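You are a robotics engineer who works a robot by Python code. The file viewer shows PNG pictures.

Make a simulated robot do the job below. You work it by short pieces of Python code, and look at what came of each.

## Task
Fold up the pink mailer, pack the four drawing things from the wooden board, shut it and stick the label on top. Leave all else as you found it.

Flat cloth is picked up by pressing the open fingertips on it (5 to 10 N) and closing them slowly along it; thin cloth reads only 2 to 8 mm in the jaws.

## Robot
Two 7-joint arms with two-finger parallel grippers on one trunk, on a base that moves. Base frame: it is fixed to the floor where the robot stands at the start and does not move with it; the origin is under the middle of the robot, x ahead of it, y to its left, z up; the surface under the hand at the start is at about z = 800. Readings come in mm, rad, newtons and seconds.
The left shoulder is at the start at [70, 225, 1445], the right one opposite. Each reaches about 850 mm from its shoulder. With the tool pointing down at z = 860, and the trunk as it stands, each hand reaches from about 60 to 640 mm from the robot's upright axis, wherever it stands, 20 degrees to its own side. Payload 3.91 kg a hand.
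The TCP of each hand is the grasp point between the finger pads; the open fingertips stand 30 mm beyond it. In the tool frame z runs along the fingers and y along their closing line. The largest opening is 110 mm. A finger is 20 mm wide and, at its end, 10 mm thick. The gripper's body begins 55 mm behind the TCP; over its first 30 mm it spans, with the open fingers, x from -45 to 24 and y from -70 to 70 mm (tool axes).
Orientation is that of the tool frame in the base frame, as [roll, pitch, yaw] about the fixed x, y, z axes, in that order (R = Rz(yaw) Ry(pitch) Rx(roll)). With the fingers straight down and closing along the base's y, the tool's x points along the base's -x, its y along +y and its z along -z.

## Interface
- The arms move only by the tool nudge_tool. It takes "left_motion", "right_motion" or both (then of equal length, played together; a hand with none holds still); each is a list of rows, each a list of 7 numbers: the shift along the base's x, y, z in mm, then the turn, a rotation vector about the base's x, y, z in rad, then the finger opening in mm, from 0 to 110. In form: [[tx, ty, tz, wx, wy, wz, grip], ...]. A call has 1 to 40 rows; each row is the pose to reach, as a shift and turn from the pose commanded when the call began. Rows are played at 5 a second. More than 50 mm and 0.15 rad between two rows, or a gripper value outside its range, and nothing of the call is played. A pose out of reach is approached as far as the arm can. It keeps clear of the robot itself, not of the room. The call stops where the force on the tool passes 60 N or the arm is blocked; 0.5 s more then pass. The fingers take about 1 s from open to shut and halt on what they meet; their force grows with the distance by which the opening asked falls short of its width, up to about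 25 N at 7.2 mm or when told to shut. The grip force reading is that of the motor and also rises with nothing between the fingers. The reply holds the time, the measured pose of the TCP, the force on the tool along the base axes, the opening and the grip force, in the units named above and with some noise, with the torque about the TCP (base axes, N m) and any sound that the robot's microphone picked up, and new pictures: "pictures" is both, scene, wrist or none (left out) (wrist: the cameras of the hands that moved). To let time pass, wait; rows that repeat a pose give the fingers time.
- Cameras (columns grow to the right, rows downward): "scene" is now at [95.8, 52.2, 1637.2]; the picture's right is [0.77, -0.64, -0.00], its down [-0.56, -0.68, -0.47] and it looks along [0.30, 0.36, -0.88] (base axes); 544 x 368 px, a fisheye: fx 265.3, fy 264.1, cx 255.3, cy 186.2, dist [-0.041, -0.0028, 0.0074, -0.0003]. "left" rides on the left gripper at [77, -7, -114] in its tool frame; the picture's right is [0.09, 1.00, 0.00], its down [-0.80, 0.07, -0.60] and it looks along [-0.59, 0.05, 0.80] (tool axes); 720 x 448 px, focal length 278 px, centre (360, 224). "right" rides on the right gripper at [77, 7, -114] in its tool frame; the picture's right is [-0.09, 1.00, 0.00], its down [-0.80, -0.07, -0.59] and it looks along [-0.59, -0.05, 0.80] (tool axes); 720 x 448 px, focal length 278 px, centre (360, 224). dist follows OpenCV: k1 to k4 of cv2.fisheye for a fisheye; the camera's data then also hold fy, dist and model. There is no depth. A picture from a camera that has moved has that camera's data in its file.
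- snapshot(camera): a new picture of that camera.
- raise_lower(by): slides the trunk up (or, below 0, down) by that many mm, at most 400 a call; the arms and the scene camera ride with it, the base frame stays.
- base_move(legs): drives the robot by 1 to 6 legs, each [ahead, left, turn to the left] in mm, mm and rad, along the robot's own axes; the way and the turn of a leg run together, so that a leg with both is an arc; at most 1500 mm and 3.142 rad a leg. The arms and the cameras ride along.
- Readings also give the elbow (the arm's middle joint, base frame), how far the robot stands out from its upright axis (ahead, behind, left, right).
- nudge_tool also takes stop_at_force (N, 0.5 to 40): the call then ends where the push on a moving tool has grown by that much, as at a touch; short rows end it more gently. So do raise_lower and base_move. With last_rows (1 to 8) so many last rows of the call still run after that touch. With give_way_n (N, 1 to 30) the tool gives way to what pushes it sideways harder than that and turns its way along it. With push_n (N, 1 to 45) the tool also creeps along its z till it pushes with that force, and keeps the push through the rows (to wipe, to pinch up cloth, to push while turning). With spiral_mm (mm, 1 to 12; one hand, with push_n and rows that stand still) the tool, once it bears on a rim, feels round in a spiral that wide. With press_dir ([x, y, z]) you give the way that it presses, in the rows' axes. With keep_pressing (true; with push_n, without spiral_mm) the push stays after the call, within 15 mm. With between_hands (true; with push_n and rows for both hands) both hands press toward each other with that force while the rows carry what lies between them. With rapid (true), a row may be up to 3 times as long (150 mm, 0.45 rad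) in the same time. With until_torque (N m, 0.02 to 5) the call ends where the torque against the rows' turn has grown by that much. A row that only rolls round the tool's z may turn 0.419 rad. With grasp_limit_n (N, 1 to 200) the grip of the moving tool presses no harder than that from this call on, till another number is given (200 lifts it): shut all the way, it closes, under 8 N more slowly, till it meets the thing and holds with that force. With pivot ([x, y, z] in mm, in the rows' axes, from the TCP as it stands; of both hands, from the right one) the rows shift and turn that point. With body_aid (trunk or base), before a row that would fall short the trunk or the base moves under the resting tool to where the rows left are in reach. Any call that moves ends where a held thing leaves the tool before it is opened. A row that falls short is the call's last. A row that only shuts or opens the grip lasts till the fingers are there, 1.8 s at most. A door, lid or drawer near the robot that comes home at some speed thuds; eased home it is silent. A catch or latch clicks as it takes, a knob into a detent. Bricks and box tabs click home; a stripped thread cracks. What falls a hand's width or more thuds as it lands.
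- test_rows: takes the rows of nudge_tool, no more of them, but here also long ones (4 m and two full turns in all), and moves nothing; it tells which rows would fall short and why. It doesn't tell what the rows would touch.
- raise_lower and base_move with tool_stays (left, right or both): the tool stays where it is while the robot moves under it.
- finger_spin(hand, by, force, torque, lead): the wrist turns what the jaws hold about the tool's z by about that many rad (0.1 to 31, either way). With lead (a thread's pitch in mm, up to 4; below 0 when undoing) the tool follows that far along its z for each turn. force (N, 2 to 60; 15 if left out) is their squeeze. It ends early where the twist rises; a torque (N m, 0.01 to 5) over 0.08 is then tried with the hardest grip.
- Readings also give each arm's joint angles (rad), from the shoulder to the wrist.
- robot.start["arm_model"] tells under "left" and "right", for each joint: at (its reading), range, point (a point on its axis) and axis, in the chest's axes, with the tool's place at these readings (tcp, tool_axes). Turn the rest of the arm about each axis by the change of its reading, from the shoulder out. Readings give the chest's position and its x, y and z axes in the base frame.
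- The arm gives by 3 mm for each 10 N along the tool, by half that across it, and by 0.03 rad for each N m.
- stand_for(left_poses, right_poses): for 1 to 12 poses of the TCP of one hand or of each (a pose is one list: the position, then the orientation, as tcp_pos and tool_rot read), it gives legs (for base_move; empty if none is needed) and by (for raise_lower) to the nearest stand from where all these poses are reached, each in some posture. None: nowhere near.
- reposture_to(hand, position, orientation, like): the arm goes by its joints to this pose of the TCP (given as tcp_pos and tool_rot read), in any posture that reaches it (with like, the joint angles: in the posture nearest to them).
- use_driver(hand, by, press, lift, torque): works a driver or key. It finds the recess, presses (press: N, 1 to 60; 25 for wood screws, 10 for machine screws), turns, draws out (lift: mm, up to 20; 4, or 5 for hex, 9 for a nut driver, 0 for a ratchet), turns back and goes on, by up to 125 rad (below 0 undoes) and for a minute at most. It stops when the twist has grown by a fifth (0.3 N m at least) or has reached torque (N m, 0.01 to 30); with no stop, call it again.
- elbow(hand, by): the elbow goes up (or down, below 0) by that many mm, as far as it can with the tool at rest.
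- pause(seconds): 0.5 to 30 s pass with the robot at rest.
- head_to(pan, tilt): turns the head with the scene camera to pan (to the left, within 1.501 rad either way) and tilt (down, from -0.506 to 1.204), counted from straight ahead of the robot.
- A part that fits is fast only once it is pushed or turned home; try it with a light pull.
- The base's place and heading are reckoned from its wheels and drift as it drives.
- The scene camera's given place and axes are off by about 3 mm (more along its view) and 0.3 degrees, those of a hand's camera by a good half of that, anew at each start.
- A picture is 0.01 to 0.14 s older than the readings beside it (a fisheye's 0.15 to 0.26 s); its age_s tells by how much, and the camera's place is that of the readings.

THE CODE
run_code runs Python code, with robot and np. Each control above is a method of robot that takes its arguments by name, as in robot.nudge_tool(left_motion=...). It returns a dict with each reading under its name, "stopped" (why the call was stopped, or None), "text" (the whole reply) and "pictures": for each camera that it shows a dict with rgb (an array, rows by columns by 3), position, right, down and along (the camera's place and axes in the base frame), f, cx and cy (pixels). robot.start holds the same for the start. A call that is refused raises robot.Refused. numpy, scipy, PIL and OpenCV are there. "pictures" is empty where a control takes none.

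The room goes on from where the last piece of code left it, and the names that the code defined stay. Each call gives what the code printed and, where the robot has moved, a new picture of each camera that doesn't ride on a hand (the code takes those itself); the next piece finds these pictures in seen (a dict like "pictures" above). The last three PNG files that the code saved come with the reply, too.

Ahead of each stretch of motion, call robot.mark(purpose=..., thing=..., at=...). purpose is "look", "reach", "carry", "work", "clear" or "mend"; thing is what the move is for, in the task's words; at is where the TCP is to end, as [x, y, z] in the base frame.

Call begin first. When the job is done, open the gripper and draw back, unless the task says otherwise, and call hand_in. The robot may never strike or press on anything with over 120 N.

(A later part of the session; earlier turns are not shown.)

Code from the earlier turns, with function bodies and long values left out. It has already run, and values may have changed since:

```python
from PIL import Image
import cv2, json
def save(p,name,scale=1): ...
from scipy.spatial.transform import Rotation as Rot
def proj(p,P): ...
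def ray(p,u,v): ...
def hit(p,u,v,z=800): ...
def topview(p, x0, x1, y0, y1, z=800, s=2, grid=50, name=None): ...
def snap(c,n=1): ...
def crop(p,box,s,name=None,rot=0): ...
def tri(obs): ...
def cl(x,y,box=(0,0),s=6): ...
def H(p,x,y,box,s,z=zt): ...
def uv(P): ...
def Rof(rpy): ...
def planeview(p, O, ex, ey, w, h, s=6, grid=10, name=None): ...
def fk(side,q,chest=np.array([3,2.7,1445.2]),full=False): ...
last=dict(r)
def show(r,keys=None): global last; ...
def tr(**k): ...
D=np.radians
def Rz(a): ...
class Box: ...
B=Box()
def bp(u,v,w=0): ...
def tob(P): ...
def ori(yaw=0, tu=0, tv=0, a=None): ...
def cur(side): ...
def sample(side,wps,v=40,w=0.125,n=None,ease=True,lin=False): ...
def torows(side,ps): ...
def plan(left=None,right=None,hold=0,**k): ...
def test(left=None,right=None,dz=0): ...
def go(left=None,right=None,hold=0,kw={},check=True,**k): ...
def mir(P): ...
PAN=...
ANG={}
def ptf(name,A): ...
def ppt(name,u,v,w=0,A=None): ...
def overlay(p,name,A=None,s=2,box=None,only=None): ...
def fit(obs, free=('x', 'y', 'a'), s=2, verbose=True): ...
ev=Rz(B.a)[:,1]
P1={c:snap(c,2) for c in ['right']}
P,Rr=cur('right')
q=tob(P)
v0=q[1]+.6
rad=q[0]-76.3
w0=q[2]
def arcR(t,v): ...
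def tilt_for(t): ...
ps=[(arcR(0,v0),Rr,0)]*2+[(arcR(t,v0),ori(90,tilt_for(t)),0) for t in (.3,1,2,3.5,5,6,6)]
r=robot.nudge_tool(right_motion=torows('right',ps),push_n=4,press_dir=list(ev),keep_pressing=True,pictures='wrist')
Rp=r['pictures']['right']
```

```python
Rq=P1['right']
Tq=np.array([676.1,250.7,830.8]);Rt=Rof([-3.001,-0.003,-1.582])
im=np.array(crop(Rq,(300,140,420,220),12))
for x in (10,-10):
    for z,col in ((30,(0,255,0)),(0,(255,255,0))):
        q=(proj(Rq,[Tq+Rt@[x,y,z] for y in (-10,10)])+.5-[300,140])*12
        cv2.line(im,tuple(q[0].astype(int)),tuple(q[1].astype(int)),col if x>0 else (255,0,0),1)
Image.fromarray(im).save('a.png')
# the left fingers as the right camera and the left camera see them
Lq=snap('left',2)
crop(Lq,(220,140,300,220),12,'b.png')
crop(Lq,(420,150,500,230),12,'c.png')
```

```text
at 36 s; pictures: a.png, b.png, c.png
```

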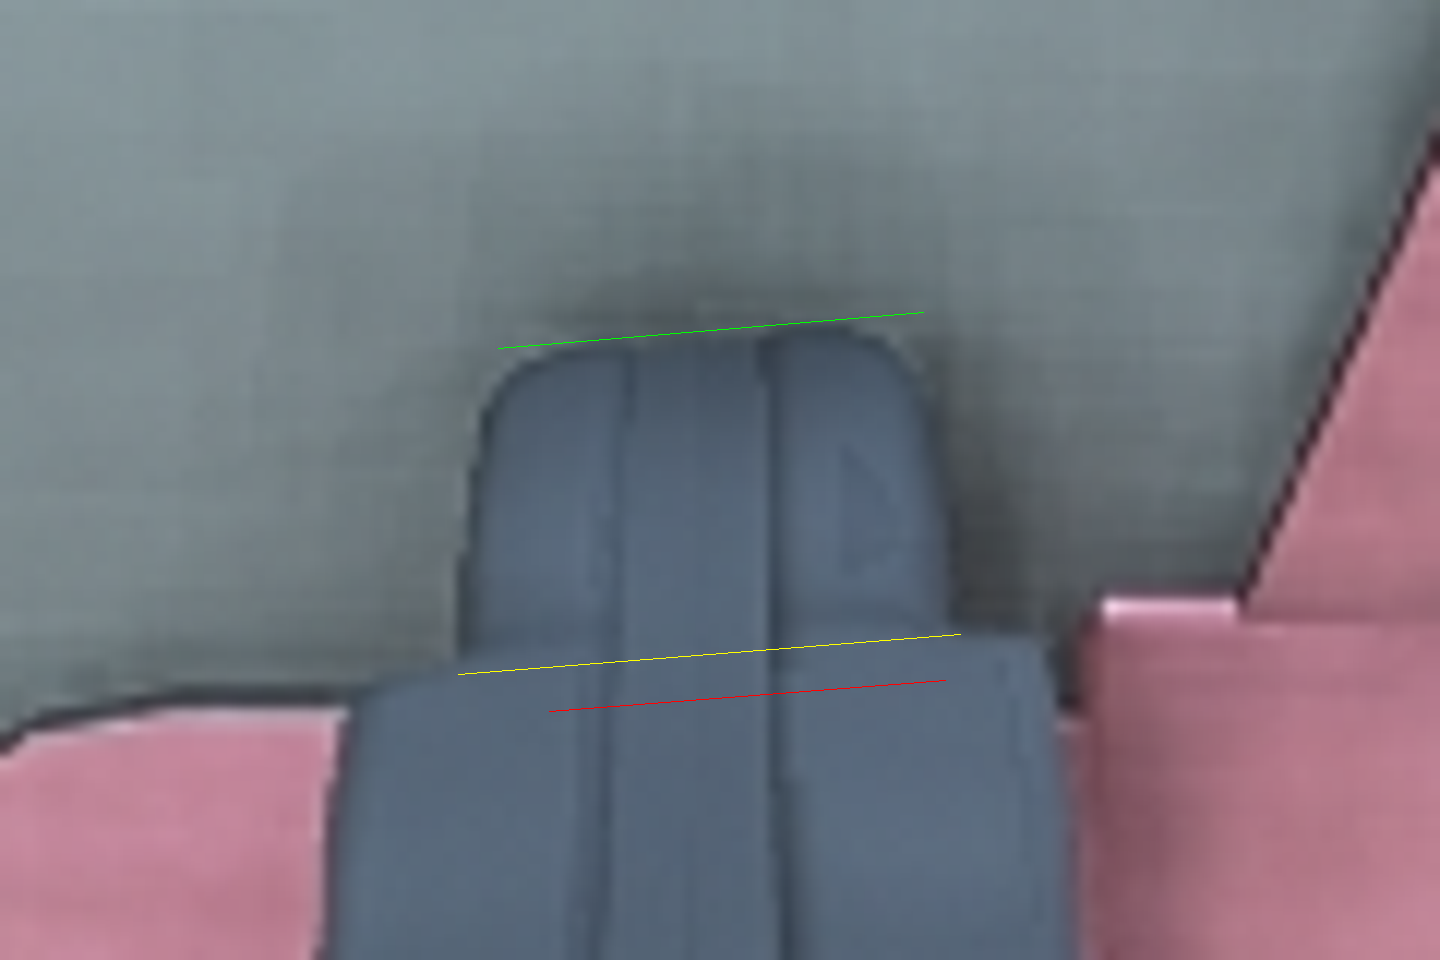

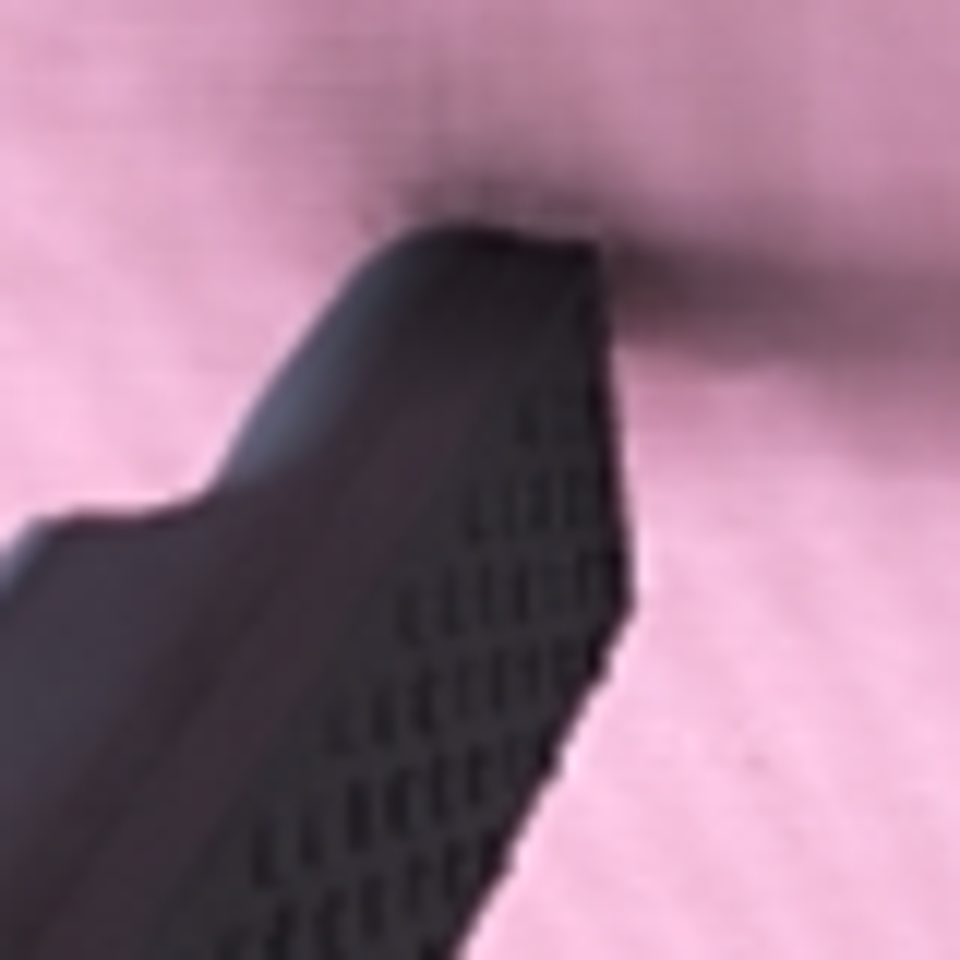

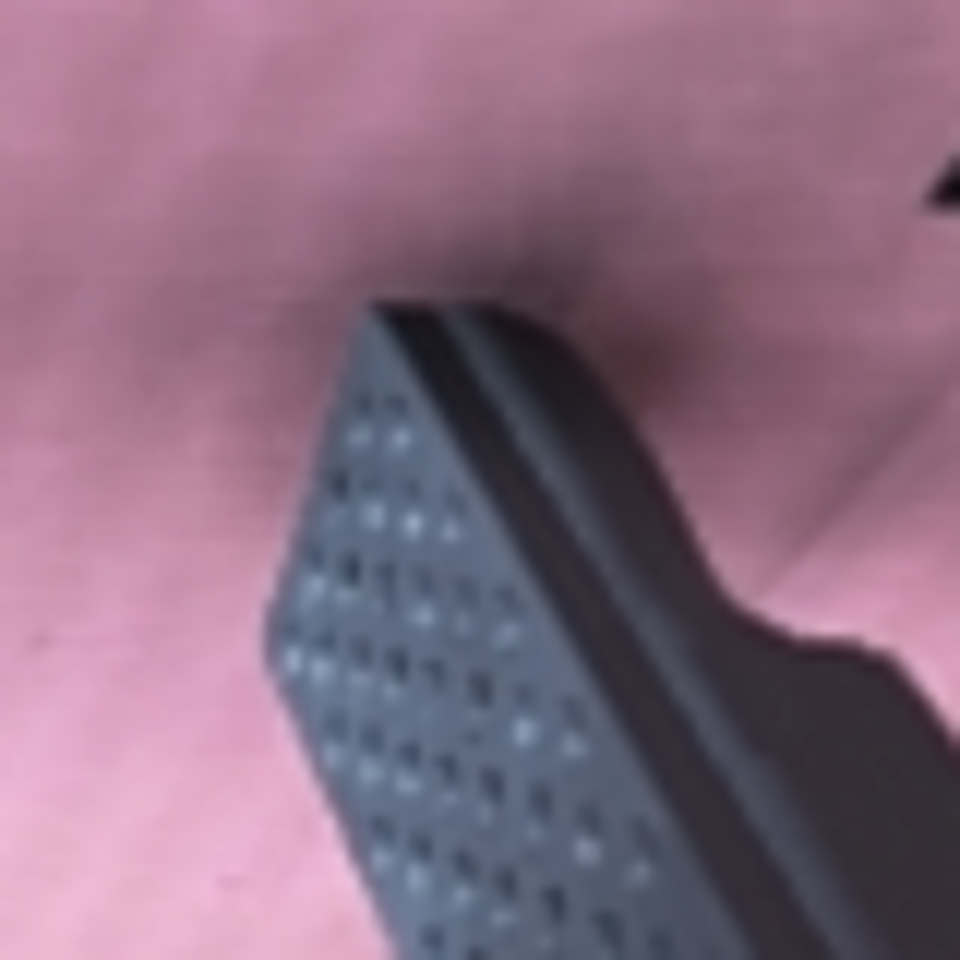

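```python
c1=B.c.copy()
B.c=c1+[-25,0,0]
Pl,Rl=cur('left')
def lidR(t,rel,rad=245,v=-84,off=-15):
    # finger under the tuck flap's right edge, lid at angle t
    Rr=Rz(B.a)@Rot.from_rotvec([0,-D(t),0]).as_matrix()@Rz(-B.a)@ori(0,0,rel)
    return bp(76.3+rad*np.cos(D(t))-off*np.sin(D(t)),v,rad*np.sin(D(t))+off*np.cos(D(t))),Rr,0
print(test([(Pl+[-30,0,0],Rl,100),(bp(-40,38,15),ori(0,20),100),(bp(-58,38,0),ori(0,15),100),(bp(-58,38,-12),ori(0,15),100),(bp(0,38,20),ori(0,28),100)],None))
for rel in (45,60,75):
    print(rel,test(None,[(bp(322,-140,20),ori(0,10,42),0)]+[lidR(t,min(rel,45+t*.5)) for t in range(10,131,10)]))
B.c=c1
```

```text
every row is in reach
45 every row is in reach
60 every row is in reach
75 every row is in reach
at 36 s; pictures: scene
```

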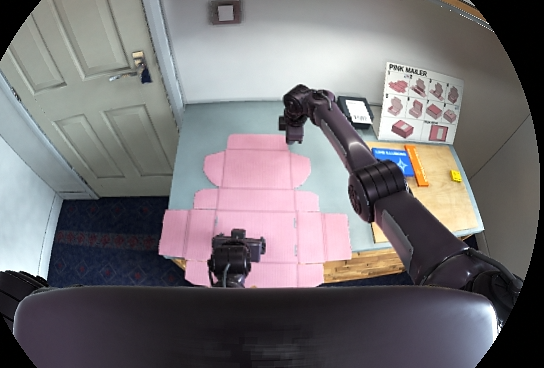

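```python
Pl,Rl=cur('left')
robot.mark(purpose='carry',thing='pink mailer',at=list(np.array(last['left_tcp_pos'])+[-30,0,0]))
r=go([(Pl+[0,0,2],Rl,100,2),(Pl+[-31,0,2.5],Rl,100,7)],lin=True,ease=False,kw=dict(push_n=14,press_dir=[0,0,-1]))
B.c=c1+[-25,0,0]
P1={c:snap(c,2) for c in ['left','right']}
overlay(P1['left'],'a.png');overlay(P1['right'],'b.png')
```

```text
rows 6
t 37.4 stopped: None
left [308.4, 407.8, 832.6] [-3.14, 0.548, 3.058] F [5.8, -0.2, 16.4] T [0.15, -0.31, -0.04] open 100.2 0.2 q [-0.365, 0.251, -0.965, 1.977, 1.011, -0.887, -0.155] elb [-26.4, 652.0, 1031.1]
right [673.6, 266.1, 855.5] [-3.004, 0.003, -1.596] F [-0.2, -0.3, -0.1] T [0.02, 0.01, -0.01] open 0.0 19.7 q [0.922, -0.044, -0.34, 0.475, -0.565, -1.178, -0.735] elb [321.6, 163.8, 1141.1]
  > left joints allow a turn about the tool's z of: [6.283, -1.396]
  tip left [-37.4  39.2   3.7]
at 37 s; pictures: scene, a.png, b.png
```

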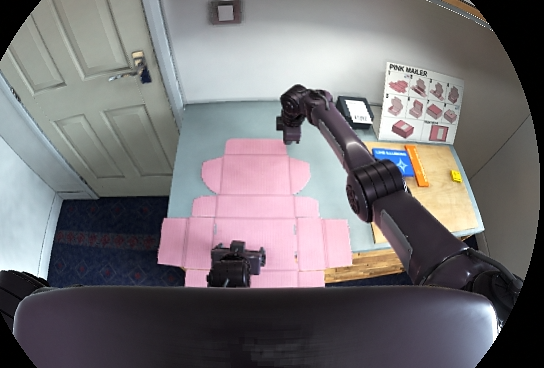

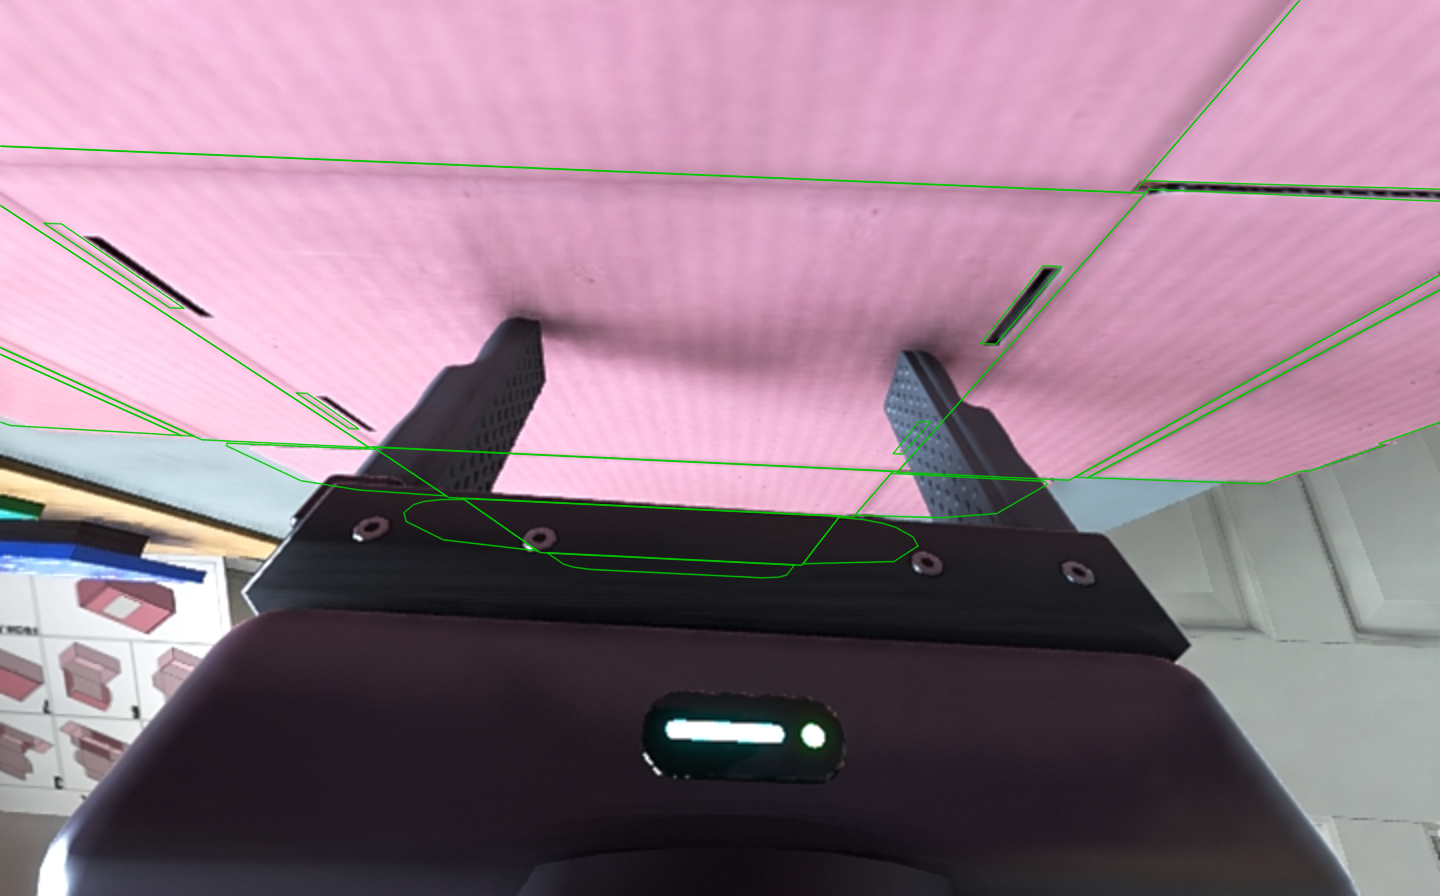

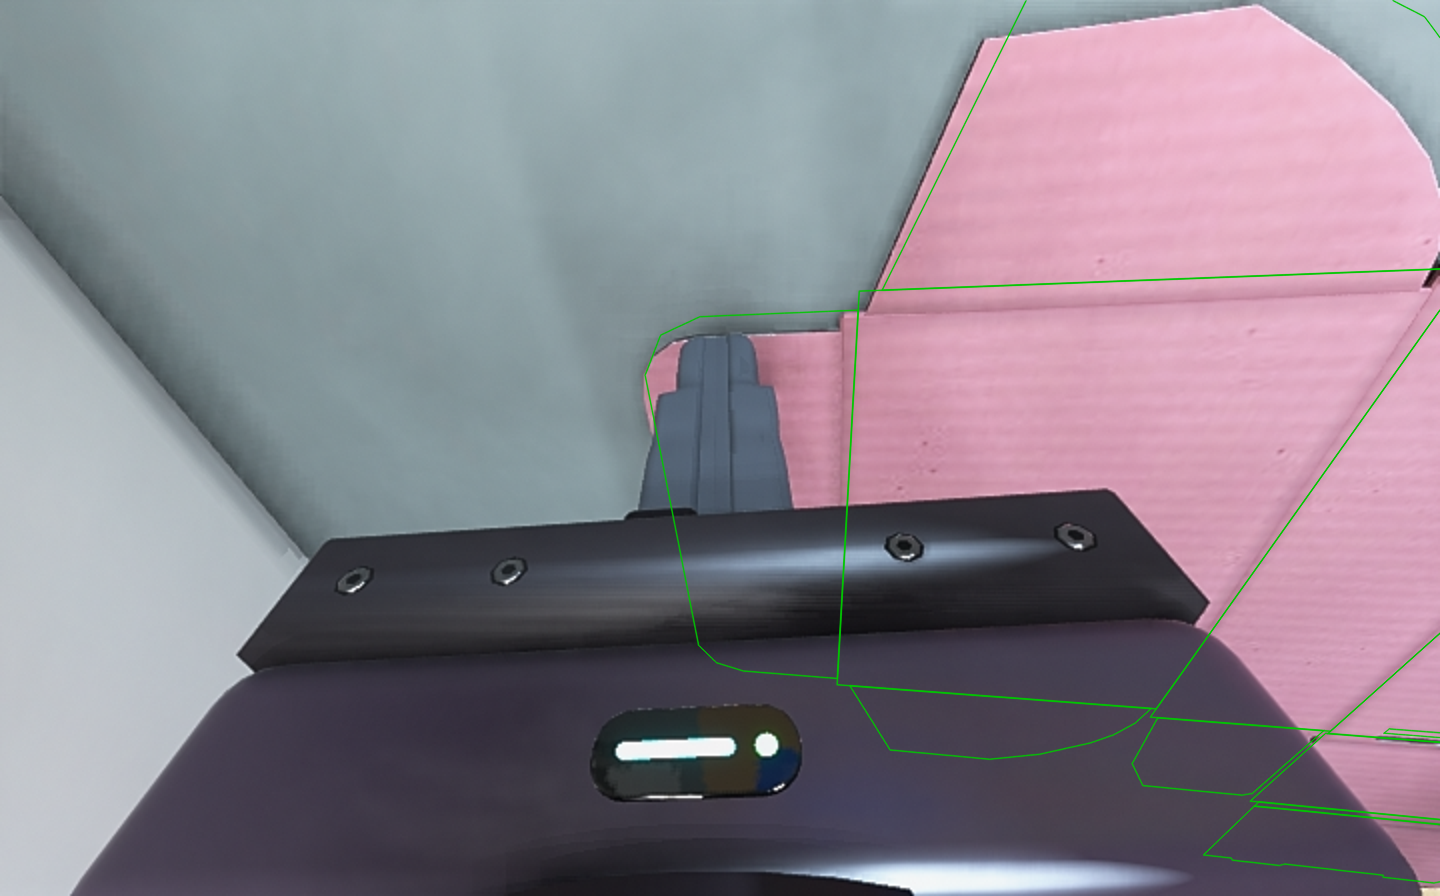

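```python
Rp,Lp=P1['right'],P1['left']
fit([(Lp,1052,267,'base',-56,111.5),(Lp,991,345,'base',-25,111.5),(Lp,93,238,'base',-56,-111.5),(Lp,205,316,'base',-25,-111.5),(Lp,370,430,'base',56,-111.5),(Rp,984,39,'DR',271,-173),(Rp,1256,5,'DR',216,-173),(Rp,843,314,'lid',303.6,-107.5)])
print('table edge in box frame',tob([300.5-.036*(350-366),350,803]),tob([300.5-.036*(460-366),460,803]))
robot.mark(purpose='reach',thing='overhanging strip of the pink mailer',at=list(bp(-67,40,31)))
Rl=ori(0,15)
Pl,_=cur('left')
r=go([(Pl+[-3,0,8],ori(0,28),100),(bp(-52,40,14),ori(0,18),100),(bp(-59,40,5),Rl,100)],[(bp(335,-120,32),ori(60,8,12),0),(bp(322,-145,22),ori(0,5,42),0)],v=20,w=.14)
robot.mark(purpose='work',thing='pink mailer: tip it over the table edge to raise the lid',at=list(bp(-65,40,22)))
r=go([(bp(-59,40,2),Rl,100),(bp(-58,40,-6),Rl,100)],v=2.2,hold=2,ease=False)
P1={c:snap(c,1) for c in ['left','right']}
overlay(P1['left'],'a.png');overlay(P1['right'],'b.png')
```

```text
{'x': 339.4, 'y': 368.8, 'a': 0.0} err mm [1.1 0.8 1.8 1.7 2.  1.1 1.7 1.2]
table edge in box frame [-38.38123606 -18.77654636  -0.3       ] [-42.29488402  91.22511254  -0.3       ]
rows 14
t 40.7 stopped: None
left [269.4, 410.0, 831.5] [-3.137, 0.24, 3.139] F [0.7, -0.9, 3.0] T [0.14, -0.04, -0.06] open 99.5 0.0 q [-0.417, -0.019, -0.855, 1.953, 1.419, -1.075, -0.679] elb [-41.4, 570.2, 1027.3]
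right [661.4, 203.8, 847.8] [2.407, 0.084, 3.112] F [-0.2, -0.3, -0.3] T [0.04, -0.02, -0.02] open 0.0 20.1 q [0.927, 0.026, 0.798, 0.279, -0.36, -1.311, -0.138] elb [321.4, 124.5, 1138.8]
  > left joints allow a turn about the tool's z of: [2.443, -0.349]
  > right joints allow a turn about the tool's z of: [3.84, -2.967]
  tip left [-62.9  41.1  -0.9]
  tip right [ 324.4 -145.1   22.3]
rows 8
t 42.5 stopped: None
left [271.6, 407.4, 826.1] [3.135, 0.262, -3.139] F [-1.6, -0.2, 3.8] T [0.16, 0.03, 0.06] open 99.5 0.1 q [-0.487, -0.103, -0.782, 1.943, 1.323, -0.984, -0.695] elb [-57.7, 546.2, 1038.2]
right [660.3, 203.5, 846.9] [2.404, 0.083, 3.112] F [0.6, 0.3, -0.1] T [0.0, 0.03, 0.01] open 0.0 19.2 q [0.923, 0.023, 0.799, 0.29, -0.367, -1.318, -0.129] elb [322.4, 124.4, 1135.1]
  > left joints allow a turn about the tool's z of: [6.283, 0.0]
  tip left [-60.1  38.9  -6.2]
at 43 s; pictures: scene, a.png, b.png
```

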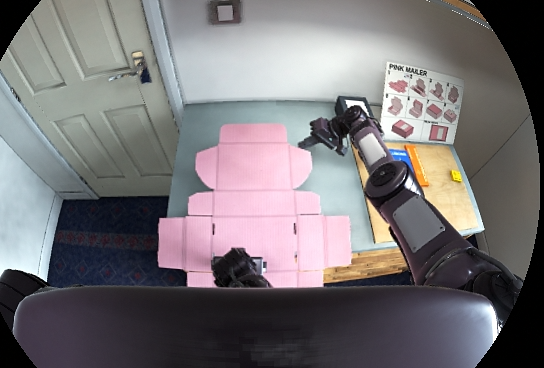

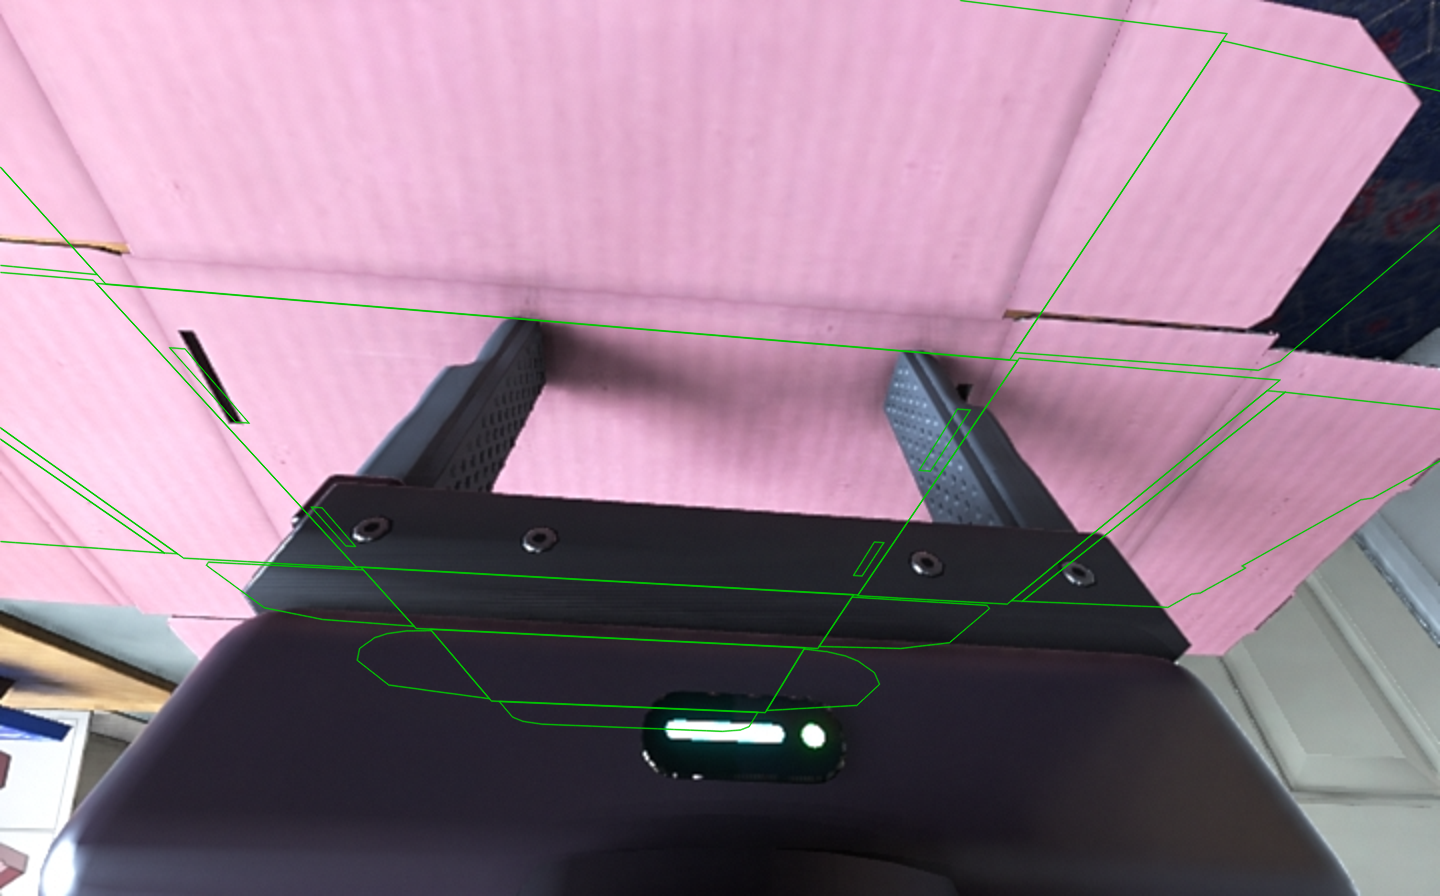

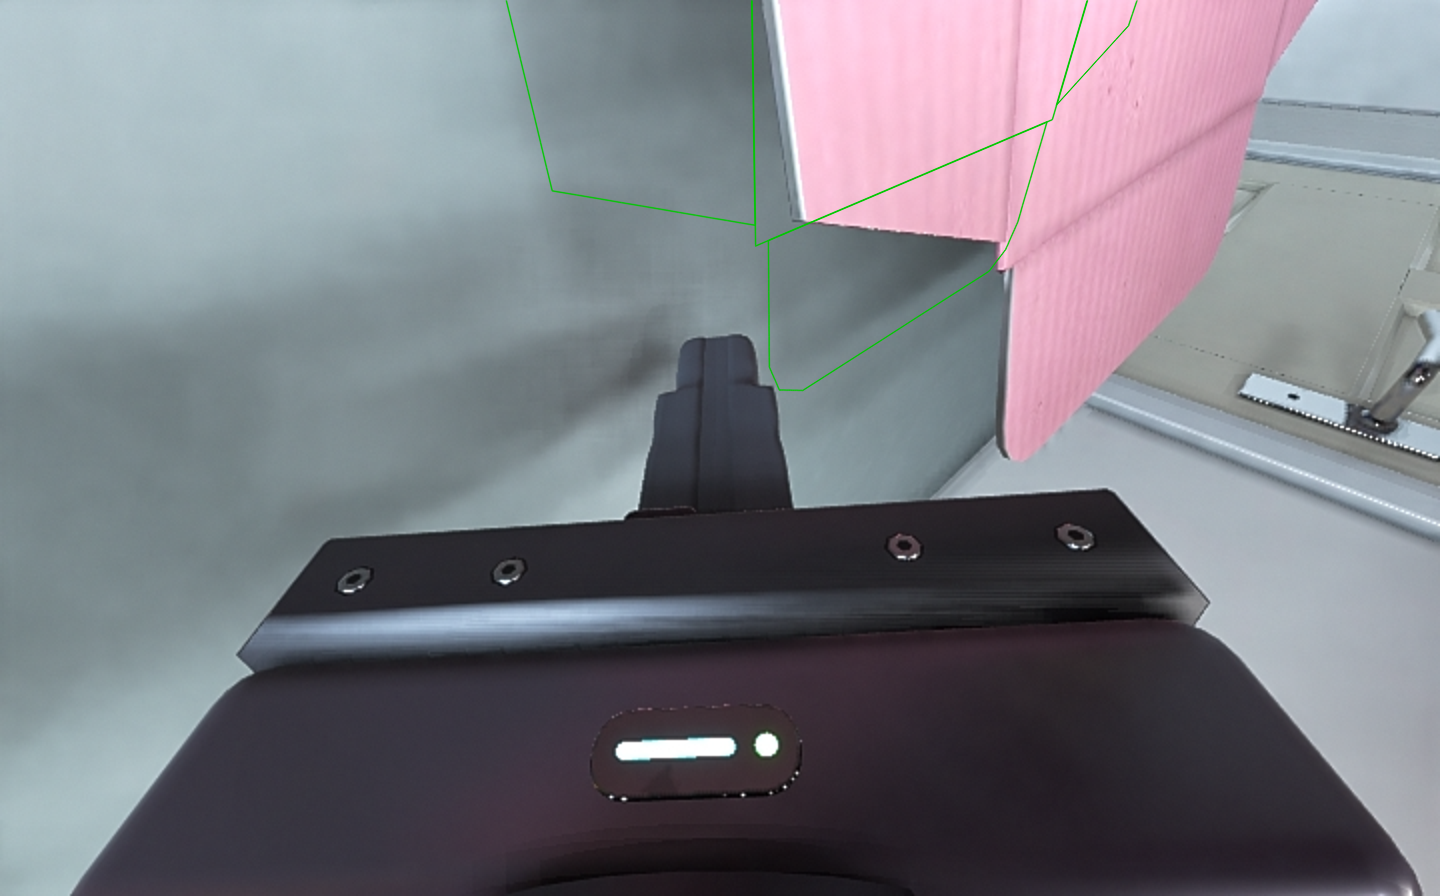

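```python
def ptf(name,A):
    par,hp,ax,_=PAN[name]
    if par is None:
        Rr=Rot.from_rotvec([0,-D(A.get('pitch',0)),0]).as_matrix();h=np.array([A.get('piv',-76.),0,-2.5]);return Rr,h-Rr@h
    Rp,tp=ptf(par,A);Rr=Rot.from_rotvec(np.array([*ax,0.])*D(A.get(name,0))).as_matrix();h=np.array([*hp,0.])
    return Rp@Rr,tp+Rp@(h-Rr@h)
Rp,Lp=P1['right'],P1['left']
ANG.update(pitch=14,piv=-39)
fit([(Rp,803,221,'DR',271,-173),(Rp,1000,242,'DR',297,-107.5),(Rp,1003,271,'lid',303.6,-107.5),(Rp,1262,100,'lid',303.6,104),
(Lp,128,257,'base',-76.3,-117.5),(Lp,1008,320,'base',-76.3,117.5),(Lp,186,331,'base',-56,-111.5),(Lp,233,422,'base',-25,-111.5),(Lp,138,612,'OR',77.2,-193),(Lp,1222,655,'IL',70.6,272)],free=('x','y','a','pitch','Bk','lid'))
overlay(Rp,'a.png');overlay(Lp,'b.png')
print(tob(ppt('tuck',320,-101.5)),tob(ppt('DR',271,-173)),tob(ppt('base',76.3,0)))
```

```text
{'x': 336.0, 'y': 369.4, 'a': 1.0, 'pitch': 14.3, 'Bk': -1.9, 'lid': 0.0} err mm [2.3 1.5 0.6 1.7 2.  1.9 1.1 1.1 1.7 0.6]
[ 310.05609554 -101.5          81.03126046] [ 262.21273443 -173.           70.44765056] [ 7.20951579e+01 -8.93974708e-15  2.84549007e+01]
at 43 s; pictures: a.png, b.png
```

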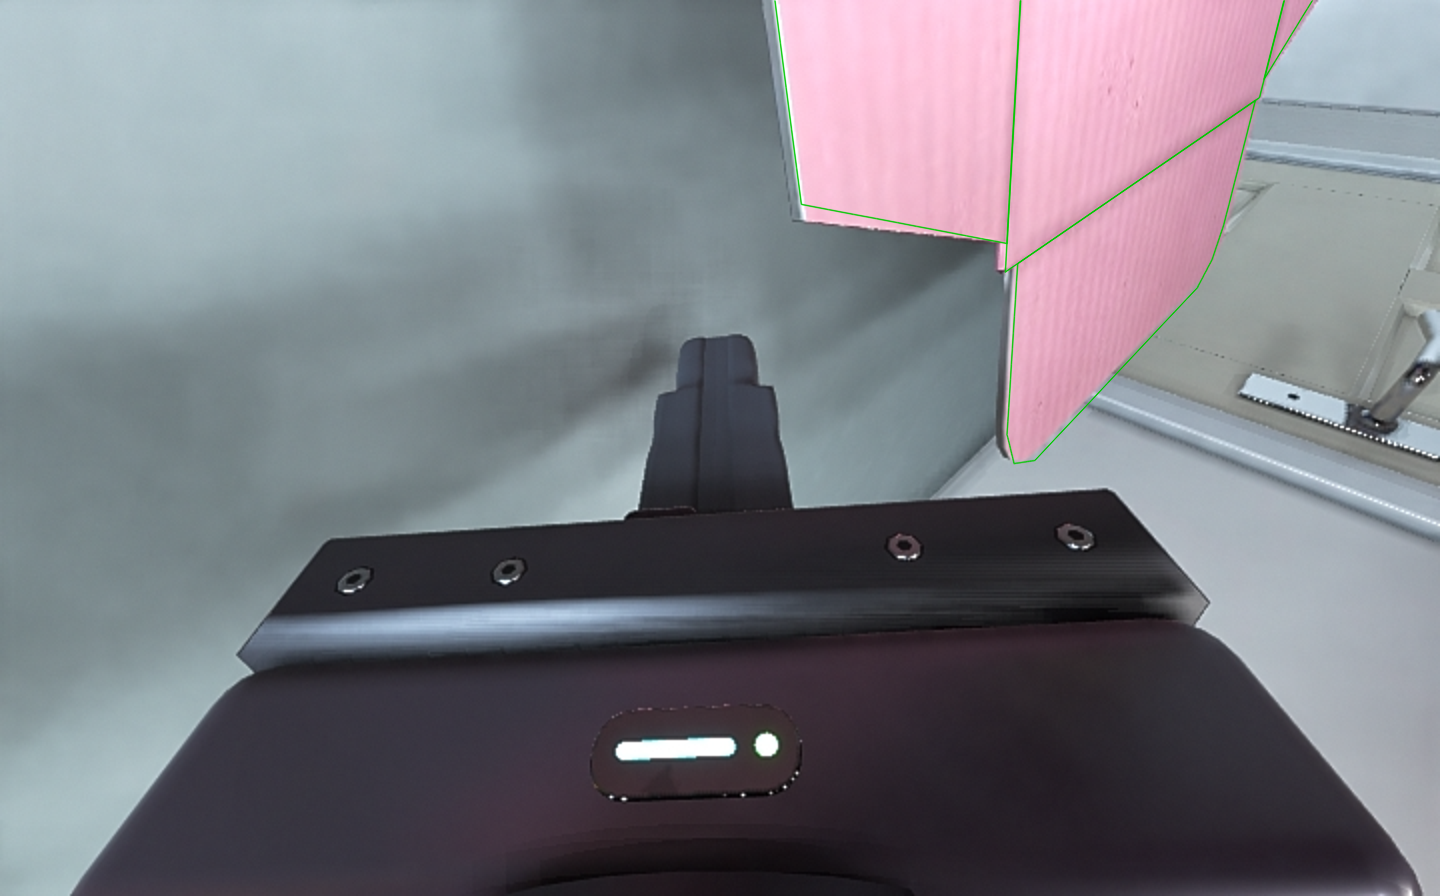

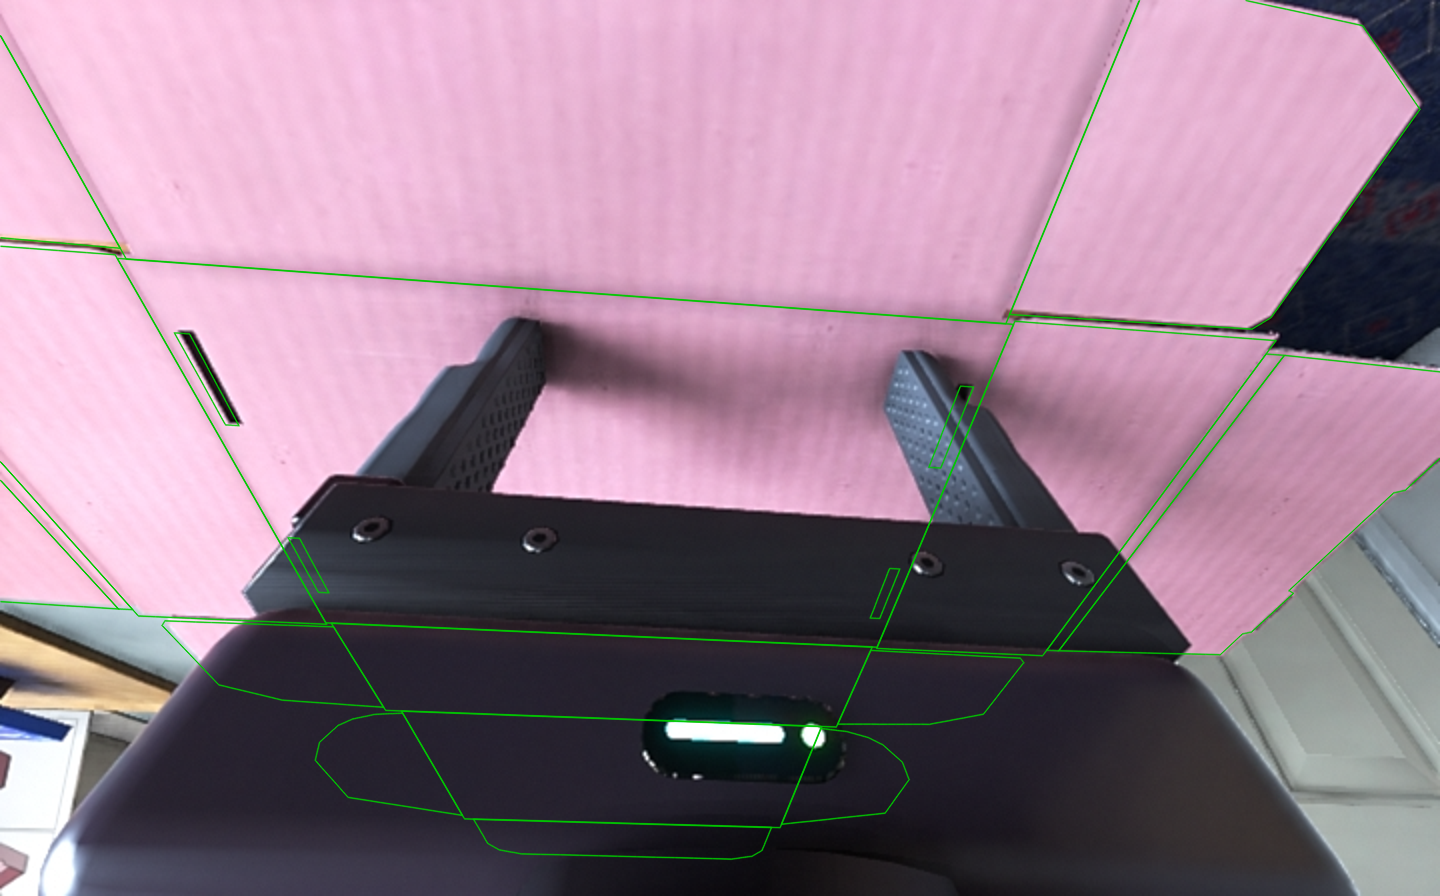

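```python
def lidpose(A,rel=68,uf=323,v=-74,off=-30,follow=1):
    Rr,t=ptf('lid',A);th=np.degrees(np.arctan2(Rr[2,0],Rr[0,0]))
    return ppt('lid',uf,v,off,A),Rz(B.a)@Rot.from_rotvec([0,-D(th*follow),0]).as_matrix()@Rz(-B.a)@ori(0,0,rel),0
pa=lidpose(ANG,rel=58,v=-115,off=-36);pb=lidpose(ANG,off=-38,v=-85);pc=lidpose(ANG,off=-30)
print(tob(pa[0]),tob(pb[0]),tob(pc[0]))
robot.mark(purpose='reach',thing='lid of the pink mailer',at=list(pc[0]-30*pc[1][:,2]))
r=go(None,[pa,pb,pc+(10,)],v=22,w=.12)
if r:
    Rp=snap('right');overlay(Rp,'a.png')
    print(test([(bp(-55,39,12),ori(0,17),100),(bp(-25,39,25),ori(0,25),100),(bp(15,39,30),ori(0,35),100),(bp(15,39,5),ori(0,35),100)]))
```

```text
[ 320.7609943  -115.           46.52901209] [321.19297838 -85.          44.57622184] [319.46504207 -74.          52.38738284]
NOT MOVED: right hand would fall short: row 4, 5, 6, 7 (row 4: the arm is stretched; short by 8.0 mm and 0.052 rad; the last pose is in reach with the trunk moved by -150.0 mm; with body_aid the robot looks for a place from which the rows are in reach)
at 43 s; pictures: scene
```

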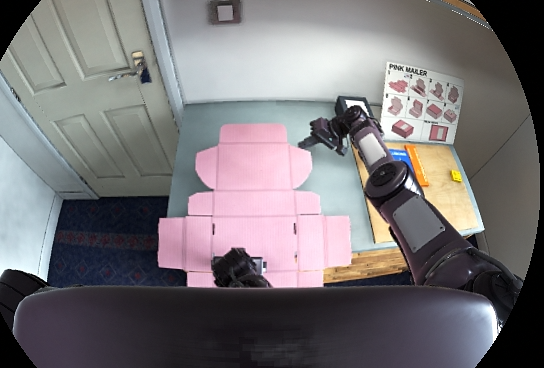

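```python
def boxpts(x,y,z,st=6):
    g=[np.linspace(a,b,max(2,int((b-a)/st)+1)) for a,b in (x,y,z)]
    X=np.stack(np.meshgrid(*g,indexing='ij'),-1).reshape(-1,3)
    m=np.zeros(len(X),bool)
    for k,(a,b) in enumerate((x,y,z)): m|=(X[:,k]==a)|(X[:,k]==b)
    return X[m]
def cylpts(r,z0,z1): return np.array([[r*np.cos(a),r*np.sin(a),z] for a in np.linspace(0,6.283,40) for z in np.arange(z0,z1+1,7)])
_sph=np.random.RandomState(0).randn(500,3);_sph/=np.linalg.norm(_sph,axis=1)[:,None]
_BODY=np.r_[boxpts((-45,24),(-70,70),(-85,-55)),boxpts((-40,30),(-62,62),(-112,-85)),cylpts(42,-160,-112)]
_CAM=np.r_[boxpts((68,104),(-24,24),(-142,-104)),boxpts((30,70),(-6,6),(-130,-118))]
_WR=_sph*55+[0,0,-190]
def handpts(g):
    f=np.r_[boxpts((-10,10),(g/2,g/2+10),(0,30),3),boxpts((-10,10),(g/2,g/2+15),(-55,0),3)]
    return {'fing':np.r_[f,f*[1,-1,1]],'body':_BODY,'cam':_CAM,'wrist':_WR}
def pdist(name,A,X):
    Rr,t=ptf(name,A);Q=((X-B.c)@Rz(B.a)-t)@Rr;poly=np.array(PAN[name][3],float)
    dz=np.maximum(np.abs(Q[:,2]+1.25)-1.25,0);q=Q[:,:2];dm=np.full(len(q),1e9);ins=np.zeros(len(q),bool)
    for a,b in zip(poly,np.roll(poly,-1,0)):
        e=b-a;tt=np.clip((q-a)@e/(e@e),0,1);dm=np.minimum(dm,np.linalg.norm(q-a-tt[:,None]*e,axis=1))
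        if a[1]!=b[1]: ins^=((a[1]>q[:,1])!=(b[1]>q[:,1]))&(q[:,0]<a[0]+(q[:,1]-a[1])*e[0]/e[1])
    return np.hypot(np.where(ins,0,dm),dz).min()
def clear(pose,A=None,thr=15,skip=()):
    A=ANG if A is None else A;P,Rr,g=pose[:3];out={}
    for part,X in handpts(g).items():
        X=X@Rr.T+P-30*Rr[:,2]
        if X[:,2].min()-800<thr and part!='fing' and X[X[:,2].argmin(),0]>285: out[part+'-table']=round(float(X[:,2].min()-800))
        for n in PAN:
            if n.startswith('slot') or n in skip: continue
            d=pdist(n,A,X)
            if d<thr: out[part+'-'+n]=round(float(d),1)
    return out
def dirori(d,roll=0):
    # tool z along d (box frame); roll 0: tool x horizontal, to the robot's side when d points left
    d=np.array(d,float);d/=np.linalg.norm(d);x=np.cross([0,0,1.],d);x/=np.linalg.norm(x);y=np.cross(d,x)
    return Rz(B.a)@np.c_[x,y,d]@Rz(D(roll))
def lidpose(A,yaw=28,slope=24,roll=20,uc=338,dep=38,gap=0,follow=1):
    Rr,t=ptf('lid',A);th=np.degrees(np.arctan2(Rr[2,0],Rr[0,0]))
    d=np.array([np.tan(D(yaw)),1,-np.tan(D(slope))]);d/=np.linalg.norm(d)
    Rl=Rz(-B.a)@dirori(d,roll);n=np.array([0,np.sin(D(slope)),np.cos(D(slope))])
    h=10*abs(n@Rl[:,0])+15*abs(n@Rl[:,1])
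    tip=np.array([uc,-101.5,-2.5])+dep*d-(h+gap)*n
    return ppt('lid',*tip,A),Rz(B.a)@Rot.from_rotvec([0,-D(th*follow),0]).as_matrix()@Rl,0
for yaw in (15,22,30):
  for slope in (22,30):
    for roll in (-15,15,30):
      ps=lidpose(ANG,yaw,slope,roll)
      print(yaw,slope,roll,tob(ps[0]).round(),tob(ps[0]+ps[1]@[77,0,-144]).round(),clear(ps),test(None,[ps])[:75])
```

```text
15 22 -15 [343. -73.  56.] [ 230. -191.   66.] {'fing-tuck': 0.4, 'cam-DR': 2.6} every row is in reach
15 22 15 [344. -74.  55.] [ 226. -177.  102.] {'fing-tuck': 0.4, 'body-DR': 12.6, 'cam-DR': 11.9} every row is in reach
15 22 30 [344. -74.  55.] [ 231. -173.  120.] {'fing-tuck': 0.6, 'body-table': 7, 'body-DR': 5.7} every row is in reach
15 30 -15 [344. -78.  53.] [ 228. -189.   81.] {'fing-tuck': 0.4, 'cam-DR': 7.6} every row is in reach
15 30 15 [344. -78.  51.] [ 225. -171.  115.] {'fing-tuck': 0.6, 'body-DR': 10.6} every row is in reach
15 30 30 [344. -78.  51.] [ 232. -165.  132.] {'fing-tuck': 0.8, 'body-DR': 1.0} every row is in reach
22 22 -15 [347. -75.  58.] [ 221. -178.   62.] {'fing-tuck': 0.6, 'body-table': 13, 'body-DR': 9.0, 'cam-DR': 0.0} every row is in reach
22 22 15 [348. -75.  56.] [ 219. -166.   99.] {'fing-tuck': 0.2, 'body-table': 13, 'body-DR': 3.3, 'cam-DR': 9.5} every row is in reach
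22 22 30 [348. -75.  56.] [ 224. -163.  117.] {'fing-tuck': 0.5, 'body-table': 4, 'body-DR': 0.0} every row is in reach
22 30 -15 [347. -78.  54.] [ 219. -177.   78.] {'fing-tuck': 0.6, 'body-DR': 12.9, 'cam-DR': 0.0} every row is in reach
22 30 15 [348. -79.  53.] [ 219. -160.  112.] {'fing-tuck': 0.6, 'body-DR': 1.7} every row is in reach
22 30 30 [348. -79.  53.] [ 225. -155.  130.] {'fing-tuck': 0.5, 'body-DR': 0.0} every row is in reach
30 22 -15 [352. -76.  60.] [ 213. -163.   59.] {'fing-tuck': 0.3, 'body-table': 10, 'body-DR': 0.0, 'cam-DR': 0.0} every row is in reach
30 22 15 [352. -77.  58.] [ 212. -152.   95.] {'fing-tuck': 0.2, 'body-table': 9, 'body-DR': 0.0, 'cam-DR': 7.4} every row is in reach
30 22 30 [352. -77.  58.] [ 217. -150.  114.] {'fing-tuck': 0.2, 'body-table': 1, 'body-DR': 0.0} every row is in reach
30 30 -15 [351. -80.  57.] [ 211. -162.   73.] {'fing-tuck': 0.3, 'body-DR': 2.2, 'cam-DR': 0.0} every row is in reach
30 30 15 [352. -81.  54.] [ 213. -148.  108.] {'fing-tuck': 0.7, 'body-DR': 0.0} every row is in reach
30 30 30 [352. -81.  55.] [ 220. -144.  127.] {'fing-tuck': 0.2, 'body-table': 11, 'body-DR': 0.0} every row is in reach
at 43 s; pictures: scene
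```

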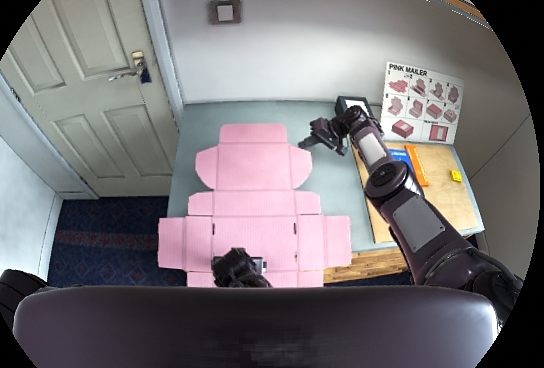

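```python
K=dict(yaw=16,slope=24,roll=14,uc=338)
pa=lidpose(ANG,**{**K,'slope':30},dep=-5,gap=18);pb=lidpose(ANG,**K,dep=28,gap=8);pc=lidpose(ANG,**K,dep=40,gap=0)
def scan(side,wps,A=None,thr=8,**k):
    for i,p in enumerate(sample(side,wps,**k)):
        c=clear(p,A,thr)
        if c: print('  row',i+1,tob(p[0]).round(),c)
scan('right',[pa,pb,pc],v=22)
robot.mark(purpose='reach',thing='lid of the pink mailer',at=list(pc[0]-30*pc[1][:,2]))
r=go(None,[pa,pb,pc+(10,)],v=22,w=.12)
if r:
    Rp=snap('right');overlay(Rp,'a.png')
    for tu in (30,38):print(test([(bp(-55,39,12),ori(0,17),100),(bp(-25,39,25),ori(0,25),100),(bp(15,39,30),ori(0,tu),100),(bp(15,39,5),ori(0,tu),100)]))
```

```text
row 8 [344. -82.  51.] {'fing-tuck': 5.7}
  row 9 [345. -73.  54.] {'fing-tuck': 0.8}
rows 10
t 45.0 stopped: None
left [271.7, 407.4, 826.1] [3.136, 0.261, -3.134] F [-1.3, -0.1, 4.0] T [0.2, 0.02, 0.08] open 99.5 0.0 q [-0.487, -0.101, -0.78, 1.941, 1.318, -0.984, -0.689] elb [-57.7, 546.2, 1038.2]
right [672.9, 277.1, 865.4] [1.912, -0.025, 2.795] F [-1.0, 0.2, -0.5] T [0.01, -0.01, 0.02] open 0.0 19.7 q [0.902, -0.082, 1.396, 0.274, -0.29, -1.272, -0.229] elb [312.4, 147.1, 1125.9]
  > right joints allow a turn about the tool's z of: [3.84, -2.793]
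  tip right [345.1 -71.6  52.1]
every row is in reach
every row is in reach
at 45 s; pictures: scene, a.png
```

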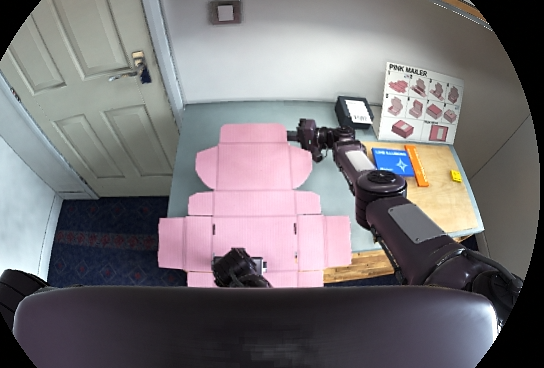

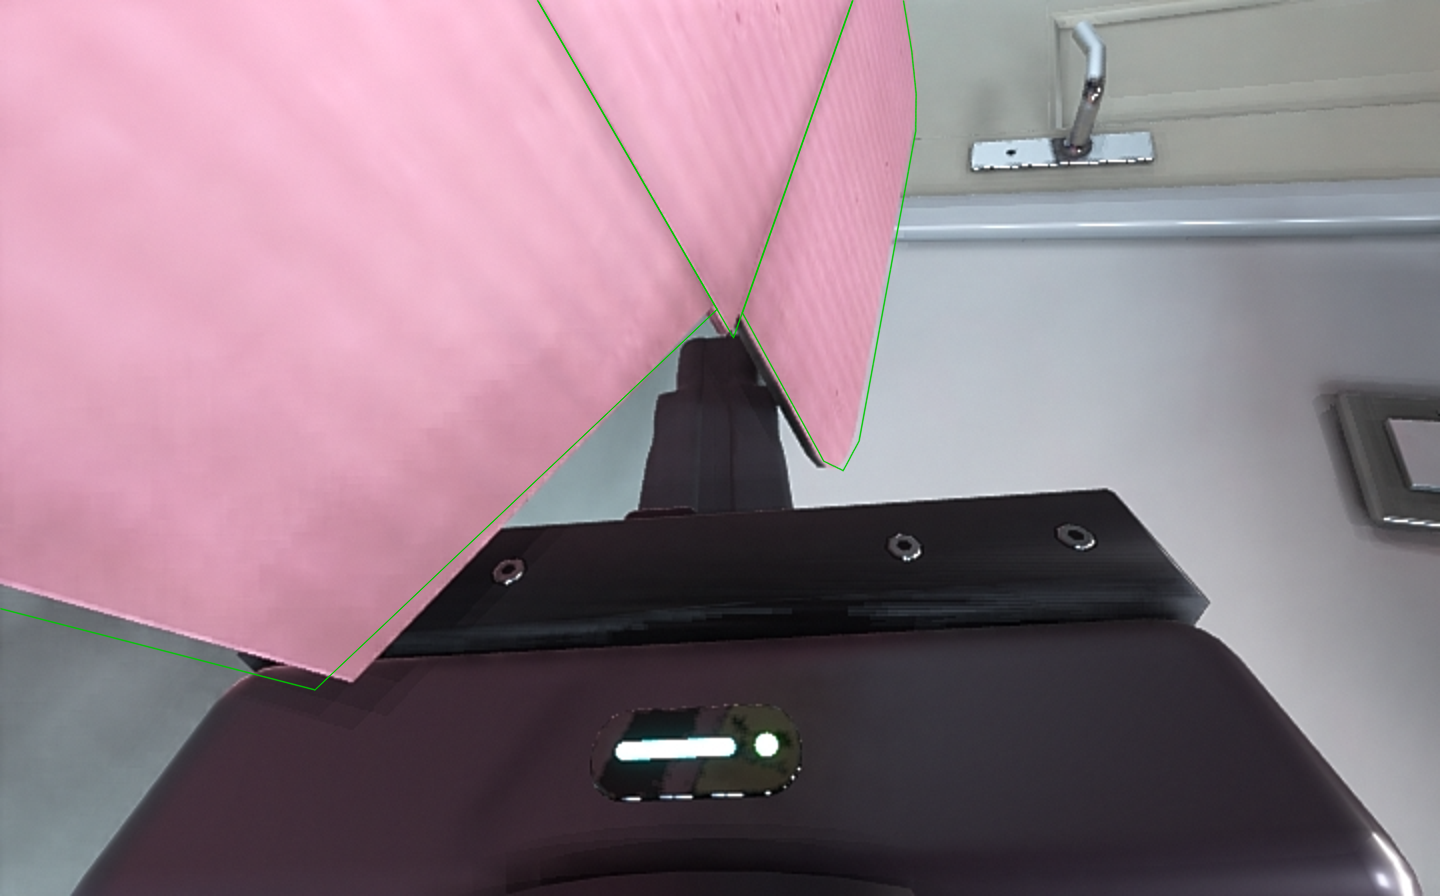

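```python
robot.mark(purpose='work',thing='base of the pink mailer: hold it down',at=list(bp(-2,39,29)))
Rl=ori(0,35)
r=go([(bp(-55,39,12),ori(0,17),100),(bp(-25,39,26),ori(0,27),100),(bp(12,39,32),Rl,100),(bp(16,39,20),Rl,100,8),(bp(16,39,8),Rl,100,4)],v=18)
Lp=snap('left');Rp=snap('right')
overlay(Lp,'a.png',A={'Bk':19});overlay(Rp,'b.png',A={'Bk':19})
```

```text
rows 11
t 47.6 stopped: None
left [336.1, 407.6, 836.7] [3.139, 0.61, -3.131] F [-0.4, 0.2, 4.7] T [0.09, 0.0, -0.03] open 99.5 0.0 q [-0.51, -0.016, -0.749, 1.936, 0.937, -0.691, -0.342] elb [-65.2, 570.9, 1039.7]
right [672.1, 277.5, 866.6] [1.912, -0.025, 2.795] F [0.1, -1.0, -1.0] T [0.01, -0.02, -0.01] open 0.0 19.5 q [0.901, -0.091, 1.395, 0.291, -0.302, -1.279, -0.216] elb [311.1, 151.1, 1120.2]
  > left joints allow a turn about the tool's z of: [6.283, -0.349]
  tip left [17.9 38.1  8.8]
at 48 s; pictures: scene, a.png, b.png
```

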